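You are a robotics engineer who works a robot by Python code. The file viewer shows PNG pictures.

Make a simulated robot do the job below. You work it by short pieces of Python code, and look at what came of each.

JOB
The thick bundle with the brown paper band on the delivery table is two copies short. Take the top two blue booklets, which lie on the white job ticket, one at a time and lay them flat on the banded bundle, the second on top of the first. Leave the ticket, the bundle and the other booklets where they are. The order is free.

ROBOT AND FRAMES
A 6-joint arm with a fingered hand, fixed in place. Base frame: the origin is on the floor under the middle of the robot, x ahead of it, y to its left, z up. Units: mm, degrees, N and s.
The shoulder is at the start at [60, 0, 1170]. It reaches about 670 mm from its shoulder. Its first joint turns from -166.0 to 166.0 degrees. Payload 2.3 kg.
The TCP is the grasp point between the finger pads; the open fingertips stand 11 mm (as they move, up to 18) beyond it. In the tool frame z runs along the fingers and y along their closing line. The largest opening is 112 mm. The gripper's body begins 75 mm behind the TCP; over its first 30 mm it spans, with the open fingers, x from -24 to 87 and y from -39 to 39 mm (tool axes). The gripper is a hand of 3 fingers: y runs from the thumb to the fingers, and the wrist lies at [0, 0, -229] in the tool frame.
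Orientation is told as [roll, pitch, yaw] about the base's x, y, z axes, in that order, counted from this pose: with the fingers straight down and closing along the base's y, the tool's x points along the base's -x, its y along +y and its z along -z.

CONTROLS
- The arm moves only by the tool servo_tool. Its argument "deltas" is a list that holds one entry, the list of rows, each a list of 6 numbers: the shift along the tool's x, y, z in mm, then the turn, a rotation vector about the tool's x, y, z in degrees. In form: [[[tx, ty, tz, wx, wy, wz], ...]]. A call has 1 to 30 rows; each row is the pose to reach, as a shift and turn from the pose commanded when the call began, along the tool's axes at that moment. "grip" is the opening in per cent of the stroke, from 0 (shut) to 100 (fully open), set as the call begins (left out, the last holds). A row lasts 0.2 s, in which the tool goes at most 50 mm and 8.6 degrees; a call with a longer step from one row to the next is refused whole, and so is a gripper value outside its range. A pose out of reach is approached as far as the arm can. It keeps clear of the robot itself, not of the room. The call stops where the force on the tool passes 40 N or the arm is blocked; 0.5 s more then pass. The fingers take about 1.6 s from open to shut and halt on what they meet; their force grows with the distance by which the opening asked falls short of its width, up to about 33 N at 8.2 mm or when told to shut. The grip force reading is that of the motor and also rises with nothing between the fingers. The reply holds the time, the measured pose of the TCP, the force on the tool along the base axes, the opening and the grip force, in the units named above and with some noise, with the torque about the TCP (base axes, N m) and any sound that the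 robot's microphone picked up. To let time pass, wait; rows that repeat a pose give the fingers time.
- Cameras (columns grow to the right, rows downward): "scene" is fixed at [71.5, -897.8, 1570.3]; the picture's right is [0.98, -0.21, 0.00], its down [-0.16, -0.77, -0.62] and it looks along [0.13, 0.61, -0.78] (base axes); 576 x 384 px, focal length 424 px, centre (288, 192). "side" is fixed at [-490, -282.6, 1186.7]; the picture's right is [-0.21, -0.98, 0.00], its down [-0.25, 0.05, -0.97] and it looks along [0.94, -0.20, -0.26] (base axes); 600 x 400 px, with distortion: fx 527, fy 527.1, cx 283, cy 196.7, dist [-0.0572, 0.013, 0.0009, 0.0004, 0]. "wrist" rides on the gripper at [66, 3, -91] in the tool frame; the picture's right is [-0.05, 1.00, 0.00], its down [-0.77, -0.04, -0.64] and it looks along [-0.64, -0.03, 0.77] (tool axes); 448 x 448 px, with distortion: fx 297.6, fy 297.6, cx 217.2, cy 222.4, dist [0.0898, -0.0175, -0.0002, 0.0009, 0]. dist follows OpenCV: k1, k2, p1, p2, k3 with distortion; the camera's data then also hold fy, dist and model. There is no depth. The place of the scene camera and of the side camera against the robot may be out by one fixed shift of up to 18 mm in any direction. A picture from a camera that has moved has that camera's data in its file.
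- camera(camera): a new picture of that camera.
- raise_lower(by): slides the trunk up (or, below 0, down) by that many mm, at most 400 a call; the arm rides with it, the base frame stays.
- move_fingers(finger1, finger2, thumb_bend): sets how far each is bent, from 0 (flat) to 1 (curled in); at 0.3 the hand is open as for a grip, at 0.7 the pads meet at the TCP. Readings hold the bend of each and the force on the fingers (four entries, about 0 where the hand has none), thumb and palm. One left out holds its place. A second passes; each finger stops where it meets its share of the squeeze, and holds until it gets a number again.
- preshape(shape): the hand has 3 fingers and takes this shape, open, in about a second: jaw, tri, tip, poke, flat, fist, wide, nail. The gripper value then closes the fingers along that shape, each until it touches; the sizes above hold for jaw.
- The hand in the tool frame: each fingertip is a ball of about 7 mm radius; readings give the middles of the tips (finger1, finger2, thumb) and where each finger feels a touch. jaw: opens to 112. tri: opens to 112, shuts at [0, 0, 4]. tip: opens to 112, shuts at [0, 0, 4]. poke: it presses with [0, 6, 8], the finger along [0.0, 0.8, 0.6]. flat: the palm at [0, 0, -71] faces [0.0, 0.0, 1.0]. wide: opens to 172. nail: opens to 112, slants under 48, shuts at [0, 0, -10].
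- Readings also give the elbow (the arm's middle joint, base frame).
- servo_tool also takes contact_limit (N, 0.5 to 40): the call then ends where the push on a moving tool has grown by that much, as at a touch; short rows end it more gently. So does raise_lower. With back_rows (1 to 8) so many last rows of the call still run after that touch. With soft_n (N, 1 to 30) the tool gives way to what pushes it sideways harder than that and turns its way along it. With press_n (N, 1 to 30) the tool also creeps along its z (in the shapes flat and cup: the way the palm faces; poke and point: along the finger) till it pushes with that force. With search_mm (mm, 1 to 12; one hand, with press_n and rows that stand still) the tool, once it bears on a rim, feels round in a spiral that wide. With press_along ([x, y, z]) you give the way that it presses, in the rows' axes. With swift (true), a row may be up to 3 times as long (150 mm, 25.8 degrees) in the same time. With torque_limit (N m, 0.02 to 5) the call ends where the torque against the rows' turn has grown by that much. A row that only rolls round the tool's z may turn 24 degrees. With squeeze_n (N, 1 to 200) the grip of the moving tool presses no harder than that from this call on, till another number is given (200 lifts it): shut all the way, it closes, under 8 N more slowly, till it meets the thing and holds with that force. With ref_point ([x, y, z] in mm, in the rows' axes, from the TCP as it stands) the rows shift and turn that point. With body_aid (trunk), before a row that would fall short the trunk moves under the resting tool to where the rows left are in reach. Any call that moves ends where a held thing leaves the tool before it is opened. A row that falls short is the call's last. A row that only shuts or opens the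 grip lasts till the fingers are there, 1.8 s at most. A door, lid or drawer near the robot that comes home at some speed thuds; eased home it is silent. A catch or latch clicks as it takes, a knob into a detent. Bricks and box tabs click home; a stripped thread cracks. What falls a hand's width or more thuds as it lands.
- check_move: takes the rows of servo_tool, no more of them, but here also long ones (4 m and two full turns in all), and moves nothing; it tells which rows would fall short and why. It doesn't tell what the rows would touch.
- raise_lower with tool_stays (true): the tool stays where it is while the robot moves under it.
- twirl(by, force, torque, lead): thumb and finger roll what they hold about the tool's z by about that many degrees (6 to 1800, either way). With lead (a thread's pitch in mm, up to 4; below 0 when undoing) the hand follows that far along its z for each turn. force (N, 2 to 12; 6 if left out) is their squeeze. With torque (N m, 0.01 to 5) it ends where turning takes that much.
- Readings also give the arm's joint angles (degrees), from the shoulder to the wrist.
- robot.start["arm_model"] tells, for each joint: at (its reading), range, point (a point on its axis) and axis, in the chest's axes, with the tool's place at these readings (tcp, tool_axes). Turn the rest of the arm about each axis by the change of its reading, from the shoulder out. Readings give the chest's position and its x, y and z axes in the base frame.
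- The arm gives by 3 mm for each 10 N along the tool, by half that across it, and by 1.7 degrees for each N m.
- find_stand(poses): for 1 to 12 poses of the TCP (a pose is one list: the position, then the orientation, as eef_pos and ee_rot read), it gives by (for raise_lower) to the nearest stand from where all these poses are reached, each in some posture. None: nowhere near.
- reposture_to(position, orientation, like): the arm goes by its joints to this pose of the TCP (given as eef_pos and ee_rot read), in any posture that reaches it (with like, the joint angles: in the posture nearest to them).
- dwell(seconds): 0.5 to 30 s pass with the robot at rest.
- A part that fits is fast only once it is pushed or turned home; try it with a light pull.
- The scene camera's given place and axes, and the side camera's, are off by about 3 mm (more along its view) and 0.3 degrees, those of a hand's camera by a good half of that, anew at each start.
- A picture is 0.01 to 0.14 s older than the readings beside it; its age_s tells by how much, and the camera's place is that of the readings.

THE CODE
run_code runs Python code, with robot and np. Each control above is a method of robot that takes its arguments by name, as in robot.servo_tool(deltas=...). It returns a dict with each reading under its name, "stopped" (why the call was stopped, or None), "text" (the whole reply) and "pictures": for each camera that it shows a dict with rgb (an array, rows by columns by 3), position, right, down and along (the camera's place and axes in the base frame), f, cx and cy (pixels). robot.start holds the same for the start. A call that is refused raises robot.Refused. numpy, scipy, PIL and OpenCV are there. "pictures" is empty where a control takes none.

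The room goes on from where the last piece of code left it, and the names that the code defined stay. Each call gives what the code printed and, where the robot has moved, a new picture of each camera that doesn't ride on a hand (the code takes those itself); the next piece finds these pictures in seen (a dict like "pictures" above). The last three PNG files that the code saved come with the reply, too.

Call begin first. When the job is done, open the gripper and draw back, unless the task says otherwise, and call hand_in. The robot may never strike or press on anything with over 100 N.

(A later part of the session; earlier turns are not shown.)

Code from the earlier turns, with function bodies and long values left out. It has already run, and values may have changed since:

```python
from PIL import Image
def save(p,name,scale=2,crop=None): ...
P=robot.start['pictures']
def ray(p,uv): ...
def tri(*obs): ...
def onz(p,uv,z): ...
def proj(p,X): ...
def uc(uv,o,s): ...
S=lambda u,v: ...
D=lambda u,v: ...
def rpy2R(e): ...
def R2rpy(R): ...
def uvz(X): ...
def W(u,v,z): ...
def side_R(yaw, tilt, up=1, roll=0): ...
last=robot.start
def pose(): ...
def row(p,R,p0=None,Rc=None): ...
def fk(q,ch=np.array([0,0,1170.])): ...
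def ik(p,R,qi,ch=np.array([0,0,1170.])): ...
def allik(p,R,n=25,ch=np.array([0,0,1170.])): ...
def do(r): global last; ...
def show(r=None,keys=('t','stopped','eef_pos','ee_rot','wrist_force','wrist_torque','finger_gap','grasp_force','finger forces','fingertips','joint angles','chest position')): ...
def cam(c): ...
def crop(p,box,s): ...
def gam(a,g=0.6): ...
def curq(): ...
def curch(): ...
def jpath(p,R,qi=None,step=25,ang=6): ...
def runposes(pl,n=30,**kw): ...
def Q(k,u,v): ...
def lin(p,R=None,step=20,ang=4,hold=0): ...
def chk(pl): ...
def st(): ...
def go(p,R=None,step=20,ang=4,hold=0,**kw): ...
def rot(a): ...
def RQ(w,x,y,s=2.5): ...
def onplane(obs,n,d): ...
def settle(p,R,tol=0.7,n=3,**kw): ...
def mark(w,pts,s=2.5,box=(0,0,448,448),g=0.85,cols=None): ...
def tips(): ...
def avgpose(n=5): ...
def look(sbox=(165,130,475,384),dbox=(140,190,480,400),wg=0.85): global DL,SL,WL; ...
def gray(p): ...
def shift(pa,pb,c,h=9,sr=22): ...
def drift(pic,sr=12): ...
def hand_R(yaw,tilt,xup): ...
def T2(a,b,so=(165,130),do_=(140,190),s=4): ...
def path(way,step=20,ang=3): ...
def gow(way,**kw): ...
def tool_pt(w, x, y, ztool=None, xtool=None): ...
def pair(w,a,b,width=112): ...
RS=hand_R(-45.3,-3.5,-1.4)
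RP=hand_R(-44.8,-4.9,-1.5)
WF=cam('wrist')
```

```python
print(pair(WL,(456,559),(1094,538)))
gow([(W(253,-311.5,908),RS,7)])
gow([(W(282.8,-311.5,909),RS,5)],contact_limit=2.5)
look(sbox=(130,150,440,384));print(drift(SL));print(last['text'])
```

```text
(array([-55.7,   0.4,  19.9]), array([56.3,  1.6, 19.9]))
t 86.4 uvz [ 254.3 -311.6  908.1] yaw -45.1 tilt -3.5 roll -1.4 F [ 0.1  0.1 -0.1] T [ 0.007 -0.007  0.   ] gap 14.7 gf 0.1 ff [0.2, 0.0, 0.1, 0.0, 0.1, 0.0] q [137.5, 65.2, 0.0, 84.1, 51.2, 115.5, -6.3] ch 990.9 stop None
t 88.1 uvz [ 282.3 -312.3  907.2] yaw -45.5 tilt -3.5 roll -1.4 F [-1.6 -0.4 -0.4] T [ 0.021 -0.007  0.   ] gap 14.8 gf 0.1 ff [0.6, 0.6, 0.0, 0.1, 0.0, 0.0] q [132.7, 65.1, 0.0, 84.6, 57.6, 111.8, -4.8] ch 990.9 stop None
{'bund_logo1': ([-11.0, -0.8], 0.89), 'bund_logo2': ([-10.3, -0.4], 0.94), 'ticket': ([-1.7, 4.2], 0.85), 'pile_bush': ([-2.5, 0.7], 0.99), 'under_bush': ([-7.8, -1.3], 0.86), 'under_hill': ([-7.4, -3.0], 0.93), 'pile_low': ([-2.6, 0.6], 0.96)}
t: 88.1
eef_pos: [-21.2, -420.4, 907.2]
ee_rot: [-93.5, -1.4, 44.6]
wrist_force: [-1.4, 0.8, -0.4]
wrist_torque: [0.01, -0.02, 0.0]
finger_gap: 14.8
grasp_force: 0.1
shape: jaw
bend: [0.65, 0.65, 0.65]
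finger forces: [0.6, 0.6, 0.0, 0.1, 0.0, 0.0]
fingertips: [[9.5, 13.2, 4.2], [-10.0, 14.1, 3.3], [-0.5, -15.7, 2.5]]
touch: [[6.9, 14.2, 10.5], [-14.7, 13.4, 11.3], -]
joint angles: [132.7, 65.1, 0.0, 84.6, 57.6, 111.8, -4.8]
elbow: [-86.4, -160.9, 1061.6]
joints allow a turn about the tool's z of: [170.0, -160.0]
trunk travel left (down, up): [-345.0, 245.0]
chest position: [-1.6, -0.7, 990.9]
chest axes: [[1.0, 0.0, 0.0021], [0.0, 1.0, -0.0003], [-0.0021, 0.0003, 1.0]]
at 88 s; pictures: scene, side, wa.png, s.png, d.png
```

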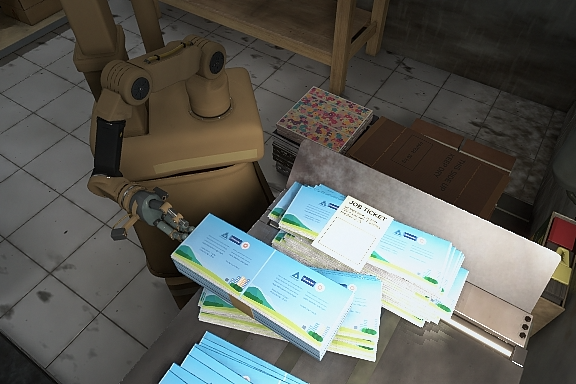

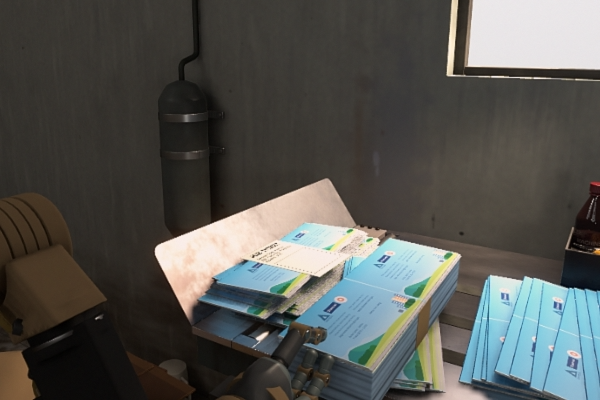

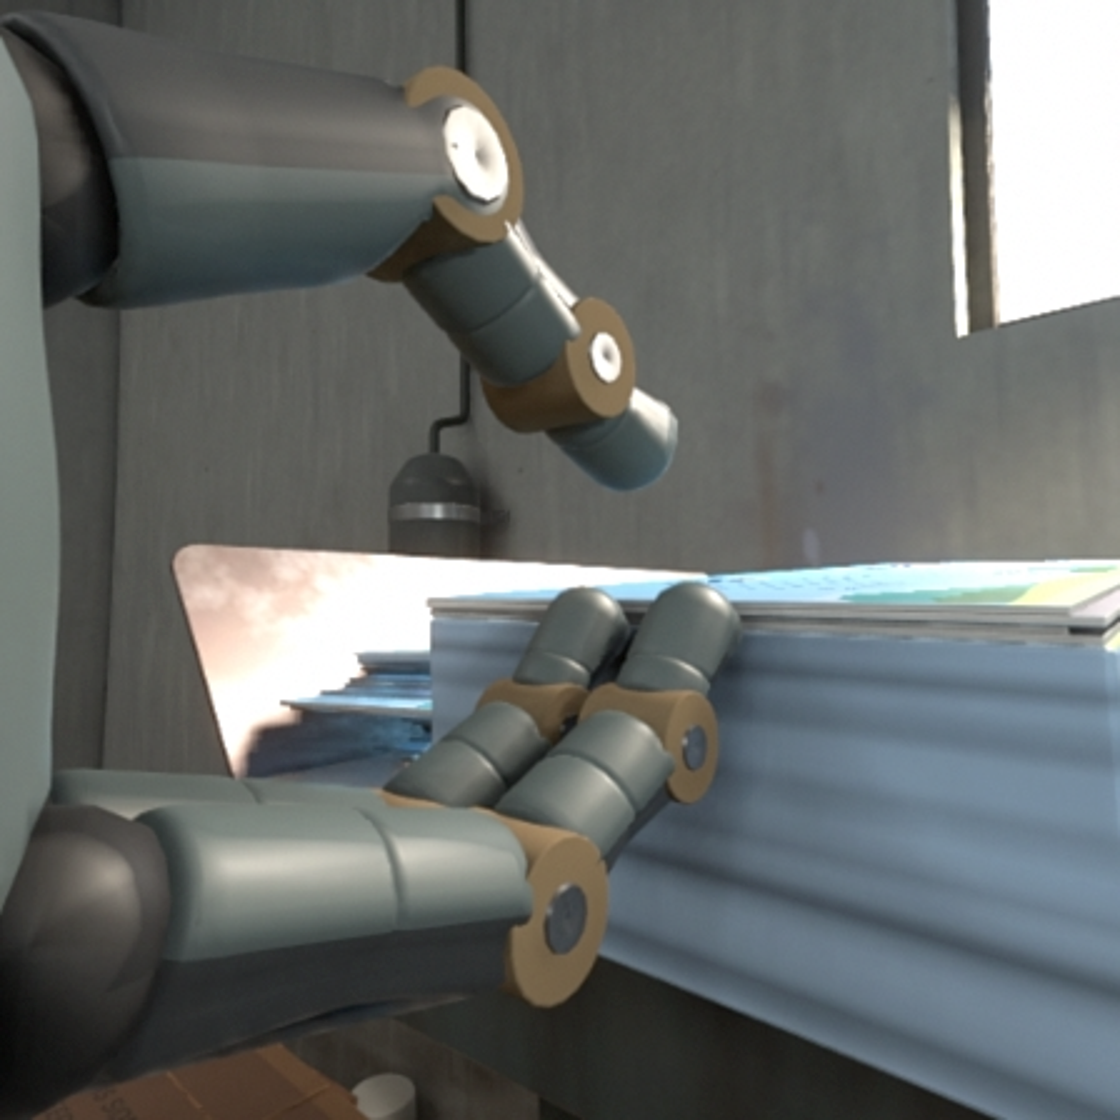

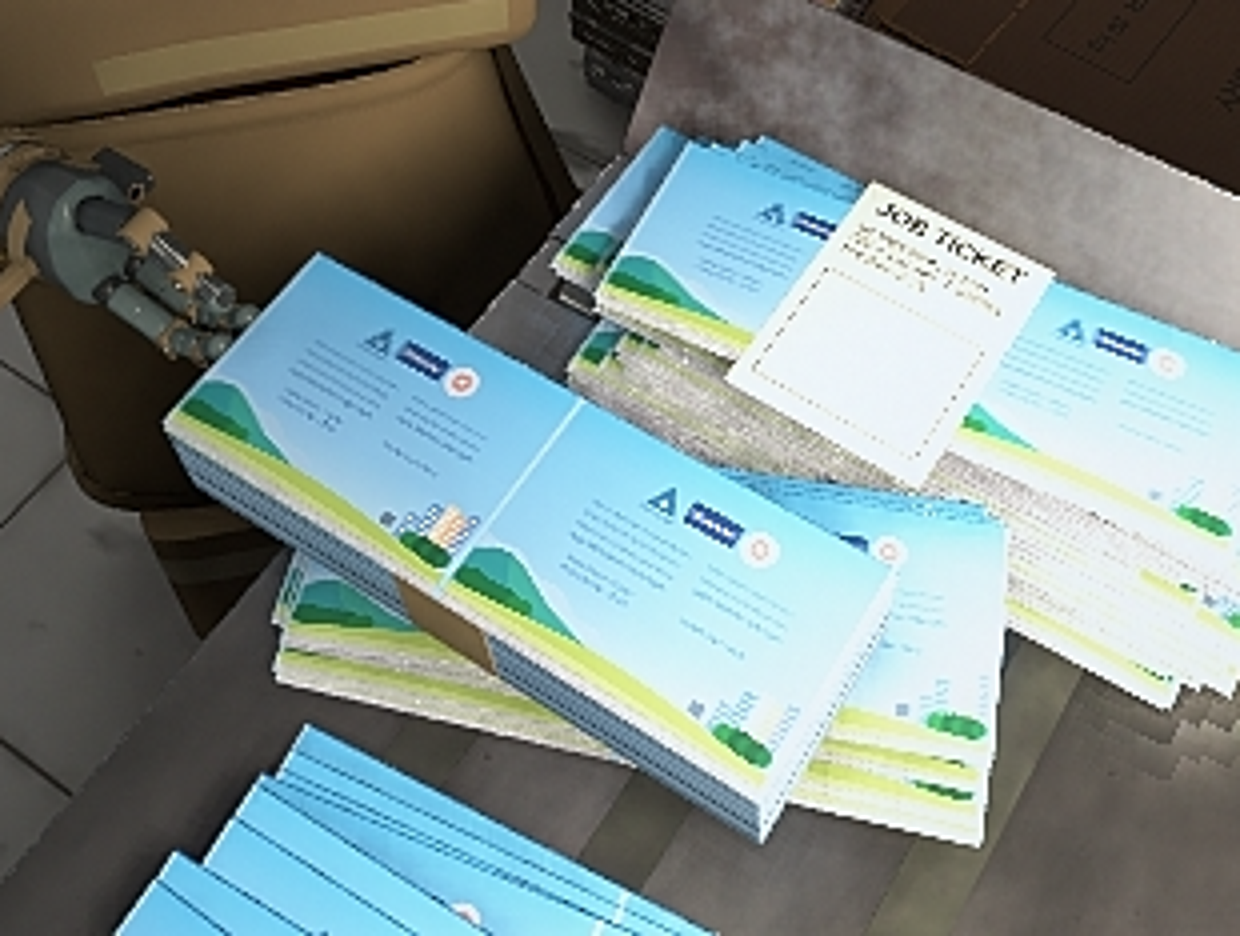

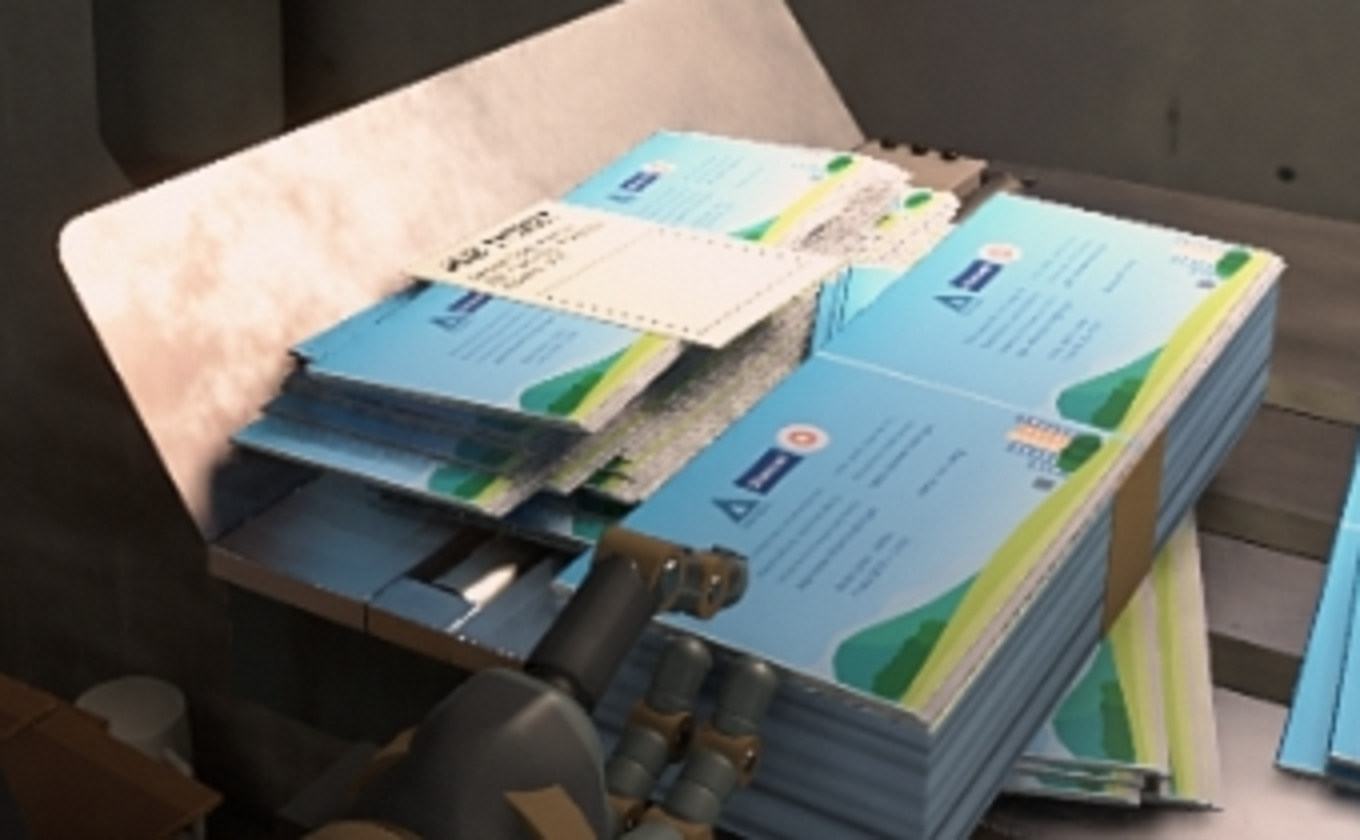

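```python
do(robot.servo_tool(deltas=[[[0,0.5,-3,0,0,0],[0,0.5,-8,0,0,0],[0,1,-16,0,0,0],[0,4,-28,0,0,0],[0,8,-35,0,0,0]]]));st()
look(sbox=(130,150,440,384));print(drift(SL))
```

```text
t 89.6 uvz [ 249.5 -313.   897.6] yaw -45.5 tilt -3.6 roll -1.4 F [ 0.3 -0.7  0.1] T [ 0.007 -0.007 -0.02 ] gap 14.4 gf 0.1 ff [0.1, 0.0, 0.0, 0.1, 0.0, 0.0] q [138.4, 67.0, 0.0, 83.6, 50.5, 116.0, -7.9] ch 990.9 stop None
{'bund_logo1': ([-11.0, -0.8], 0.89), 'bund_logo2': ([-10.3, -0.4], 0.94), 'ticket': ([-1.3, 4.5], 0.84), 'pile_bush': ([-2.5, 0.7], 0.99), 'under_bush': ([-7.8, -1.3], 0.85), 'under_hill': ([-7.8, -3.3], 0.92), 'pile_low': ([-2.3, 0.8], 0.98)}
at 90 s; pictures: scene, side, wa.png, s.png, d.png
```

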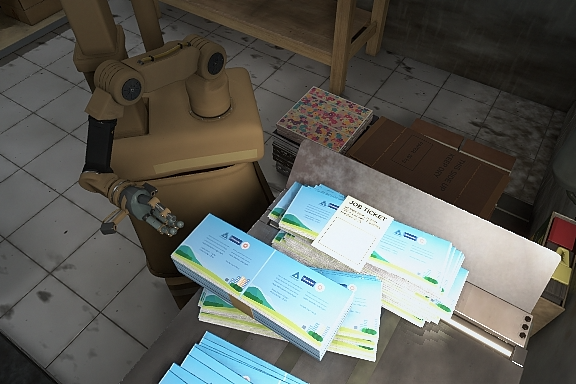

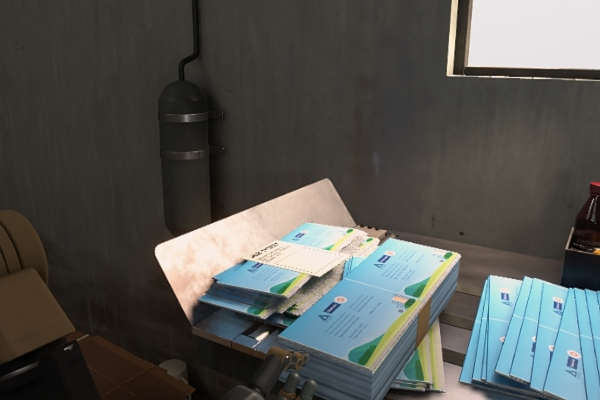

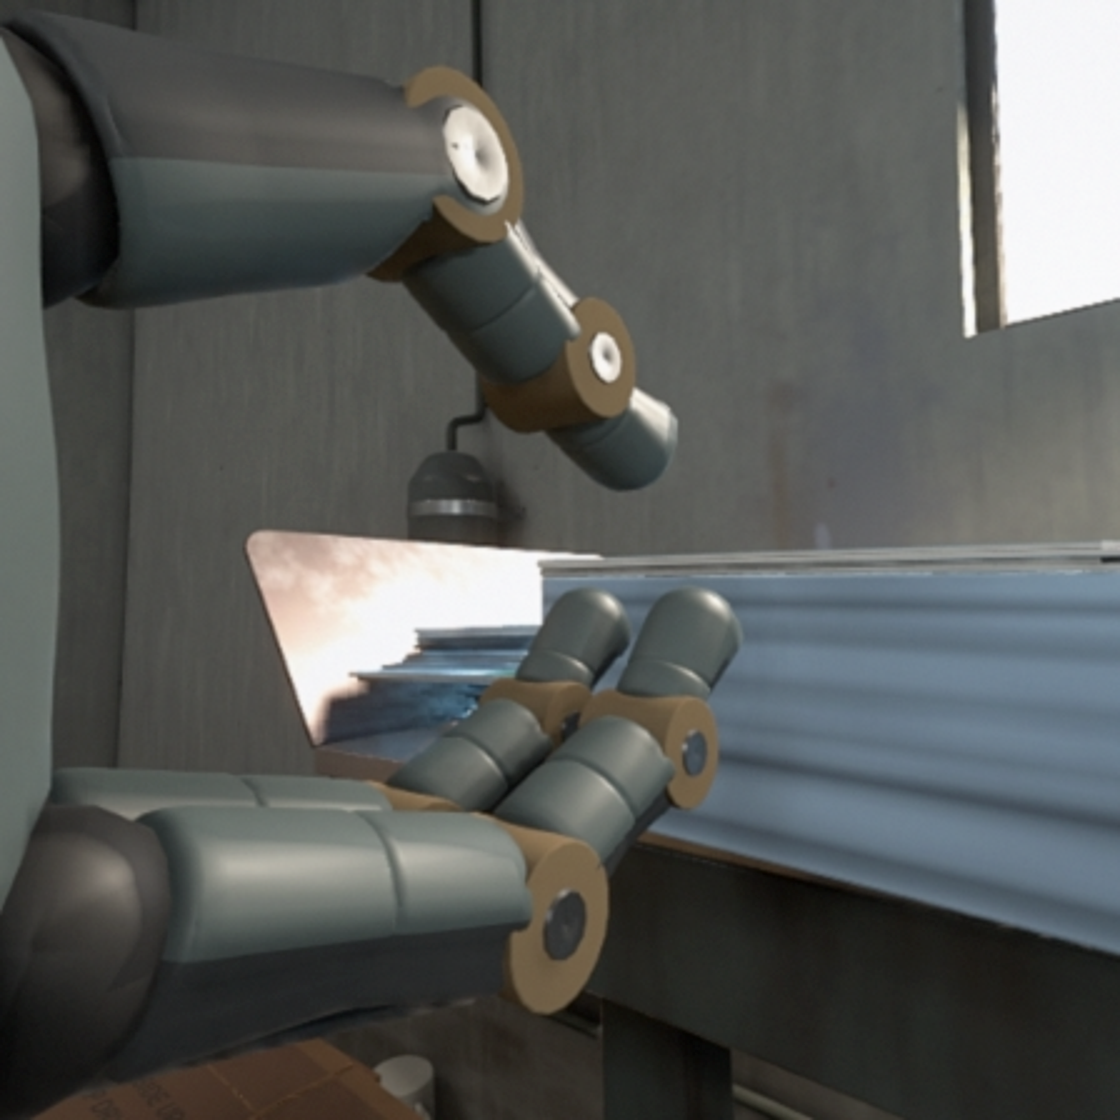

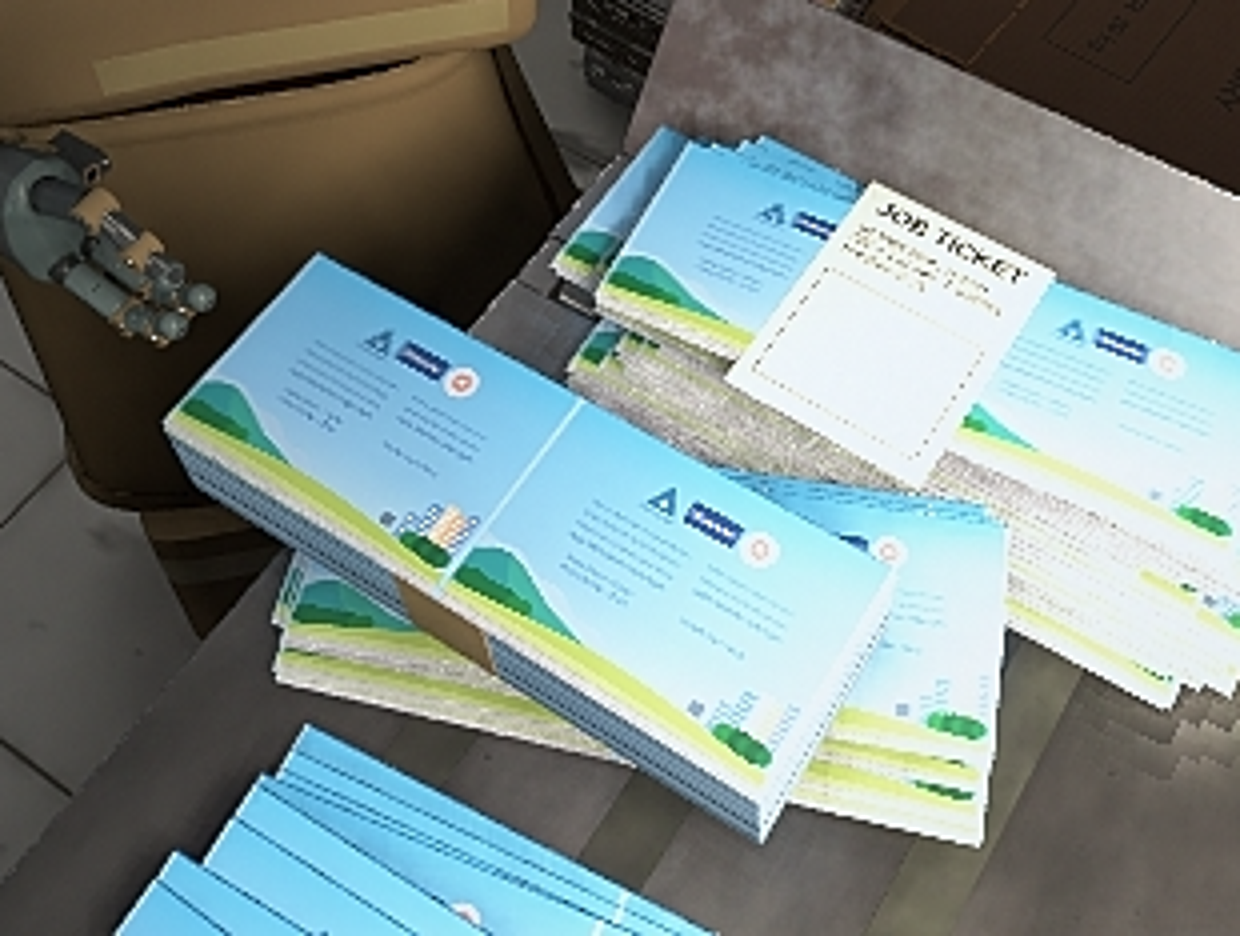

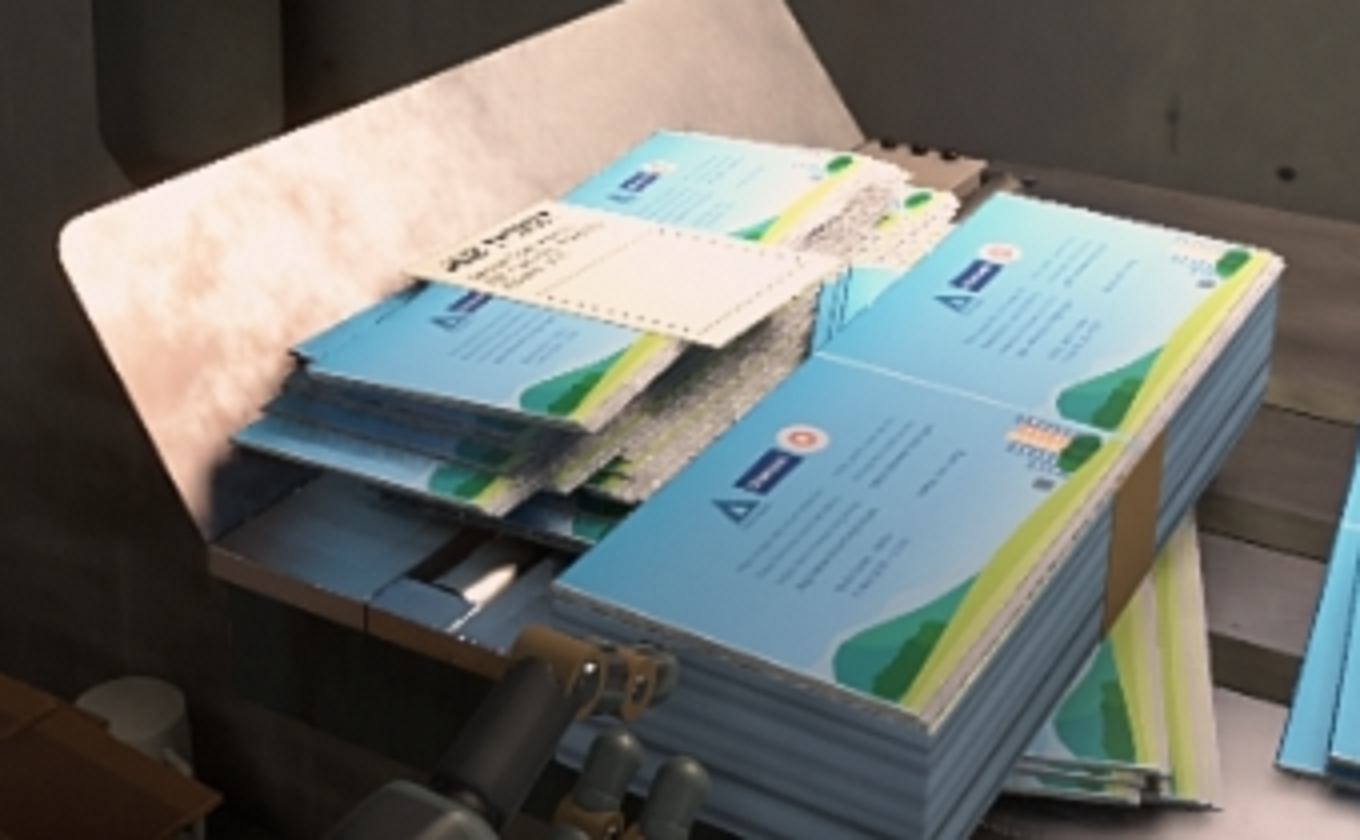

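```python
gow([(W(240,-305,940),RS,20),(W(235,-270,1080),hand_R(-45,5,0),28)],grip=100)
s1=cam('scene');print(drift(s1))
do(robot.dwell(seconds=4));st()
look(sbox=(130,150,490,384));print(drift(SL))
for n,c in (('top logo1',(240,243)),('top logo2',(312,284)),('band',(243,305))): print(n,shift(s1,SL,c))
print('other pile',shift(P['scene'],SL,(205,345),sr=8))
```

```text
t 91.8 uvz [ 234.3 -270.3 1078.5] yaw -44.9 tilt 5.6 roll -0.2 F [0.6 1.  0. ] T [-0.014  0.     0.   ] gap 112.0 gf 0.1 ff [0.0, 0.0, 0.0, 0.0, 0.0, 0.0] q [141.3, 23.8, 0.0, 98.5, 44.7, 112.9, 20.3] ch 990.9 stop None
{'bund_logo1': ([-11.0, -0.8], 0.89), 'bund_logo2': ([-10.3, -0.4], 0.94), 'ticket': ([-1.3, 4.5], 0.84), 'pile_bush': ([-2.5, 0.7], 0.99), 'under_bush': ([-7.8, -1.3], 0.85), 'under_hill': ([-7.8, -3.3], 0.92), 'pile_low': ([-2.3, 0.8], 0.98)}
t 95.8 uvz [ 234.5 -270.3 1078.3] yaw -44.8 tilt 5.5 roll -0.2 F [-0.1 -0.  -0. ] T [ 0.014 -0.028  0.   ] gap 112.0 gf 0.0 ff [0.0, 0.1, 0.0, 0.0, 0.0, 0.0] q [141.3, 23.9, 0.0, 98.5, 44.8, 113.0, 20.0] ch 990.9 stop None
{'bund_logo1': ([-11.0, -0.8], 0.89), 'bund_logo2': ([-10.3, -0.4], 0.94), 'ticket': ([-1.3, 4.5], 0.84), 'pile_bush': ([-2.5, 0.7], 0.99), 'under_bush': ([-7.8, -1.3], 0.85), 'under_hill': ([-7.8, -3.3], 0.92), 'pile_low': ([-2.3, 0.8], 0.98)}
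top logo1 (array([0., 0.]), 0.998552680015564)
top logo2 (array([0., 0.]), 0.9980319142341614)
band (array([0., 0.]), 0.9987700581550598)
other pile (array([0., 0.]), 0.991878092288971)
at 96 s; pictures: scene, side, wa.png, s.png, d.png
```

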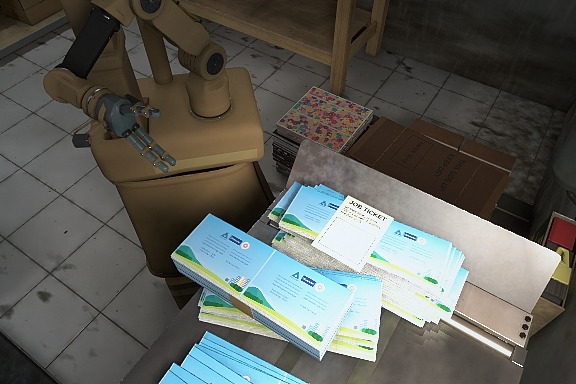

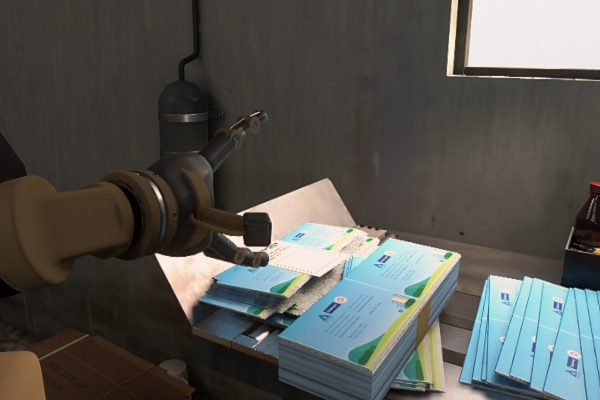

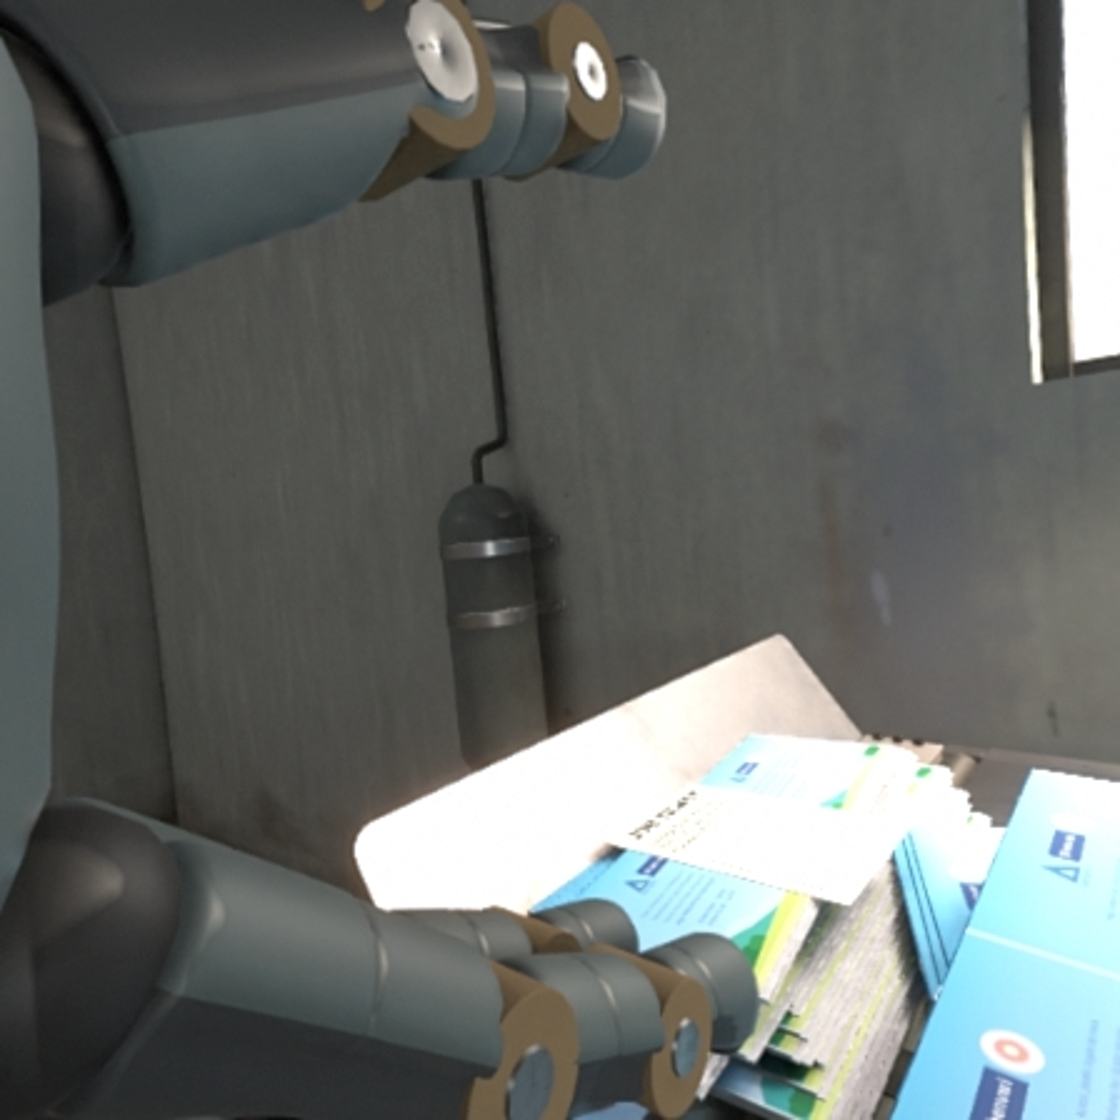

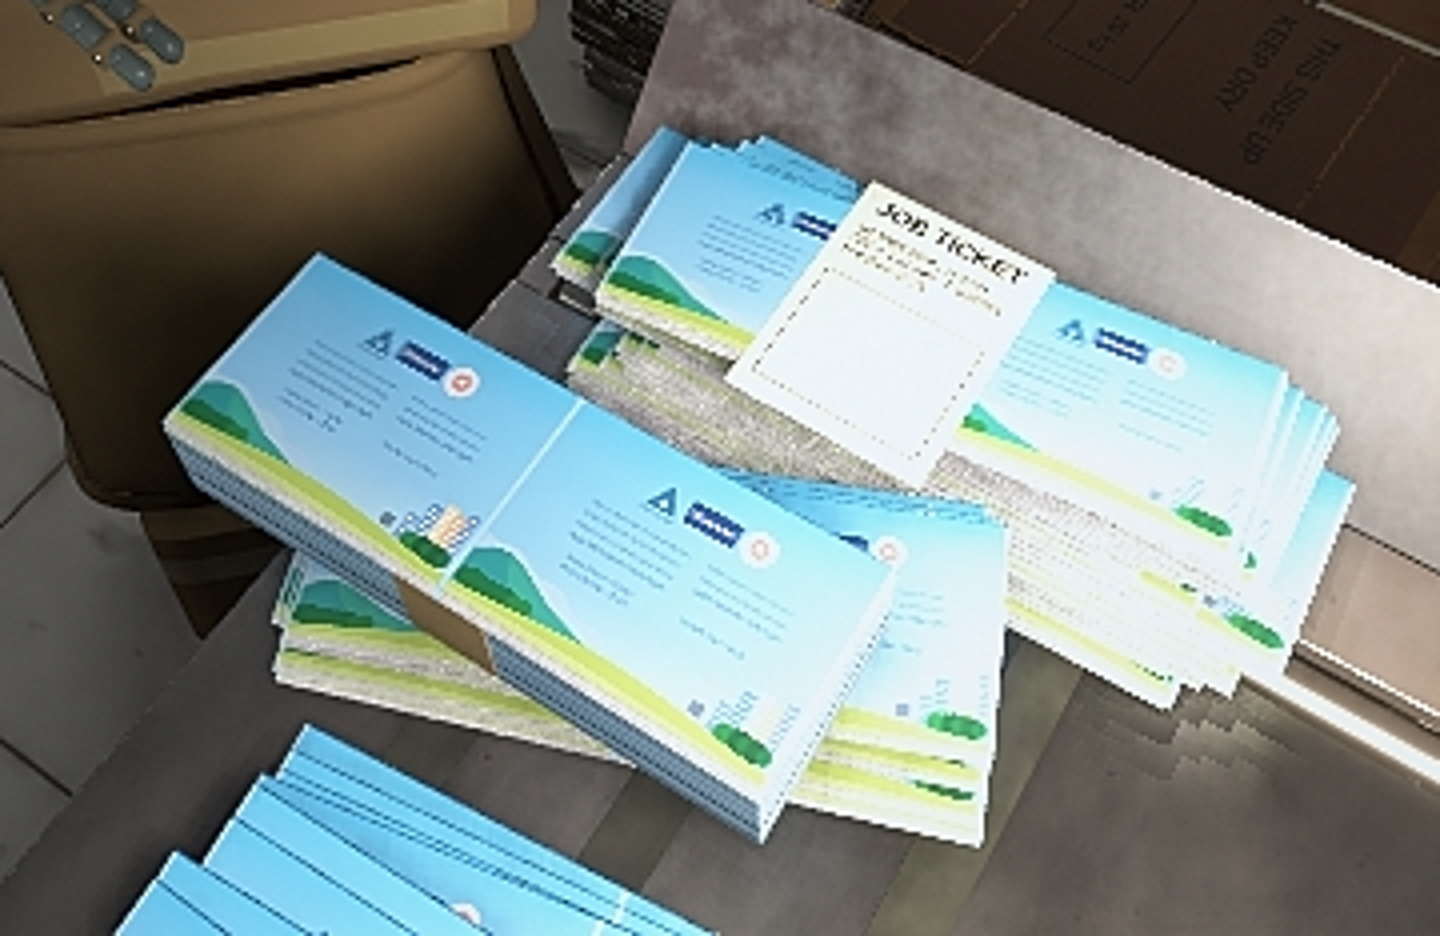

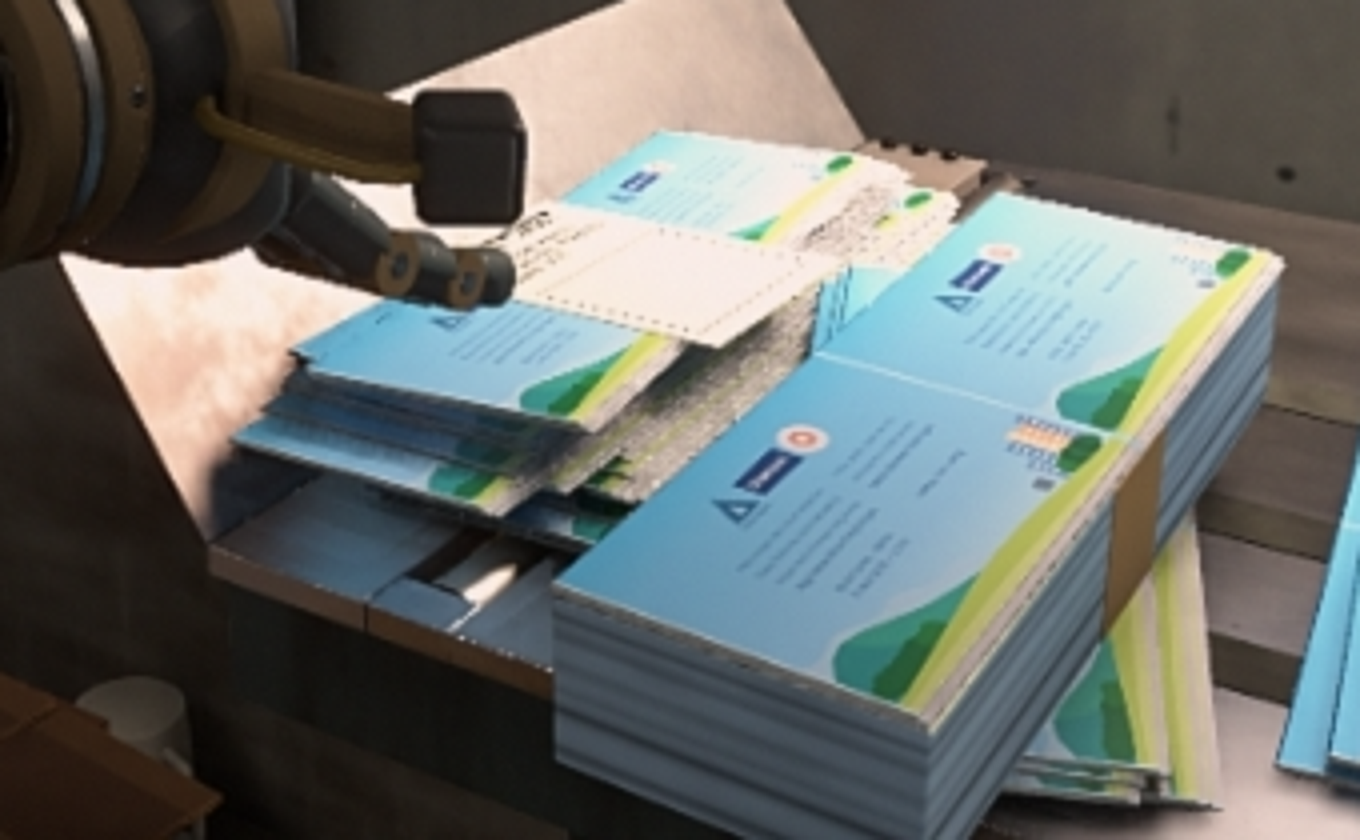

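Request:
hand_in()

```text
Handed in.
```

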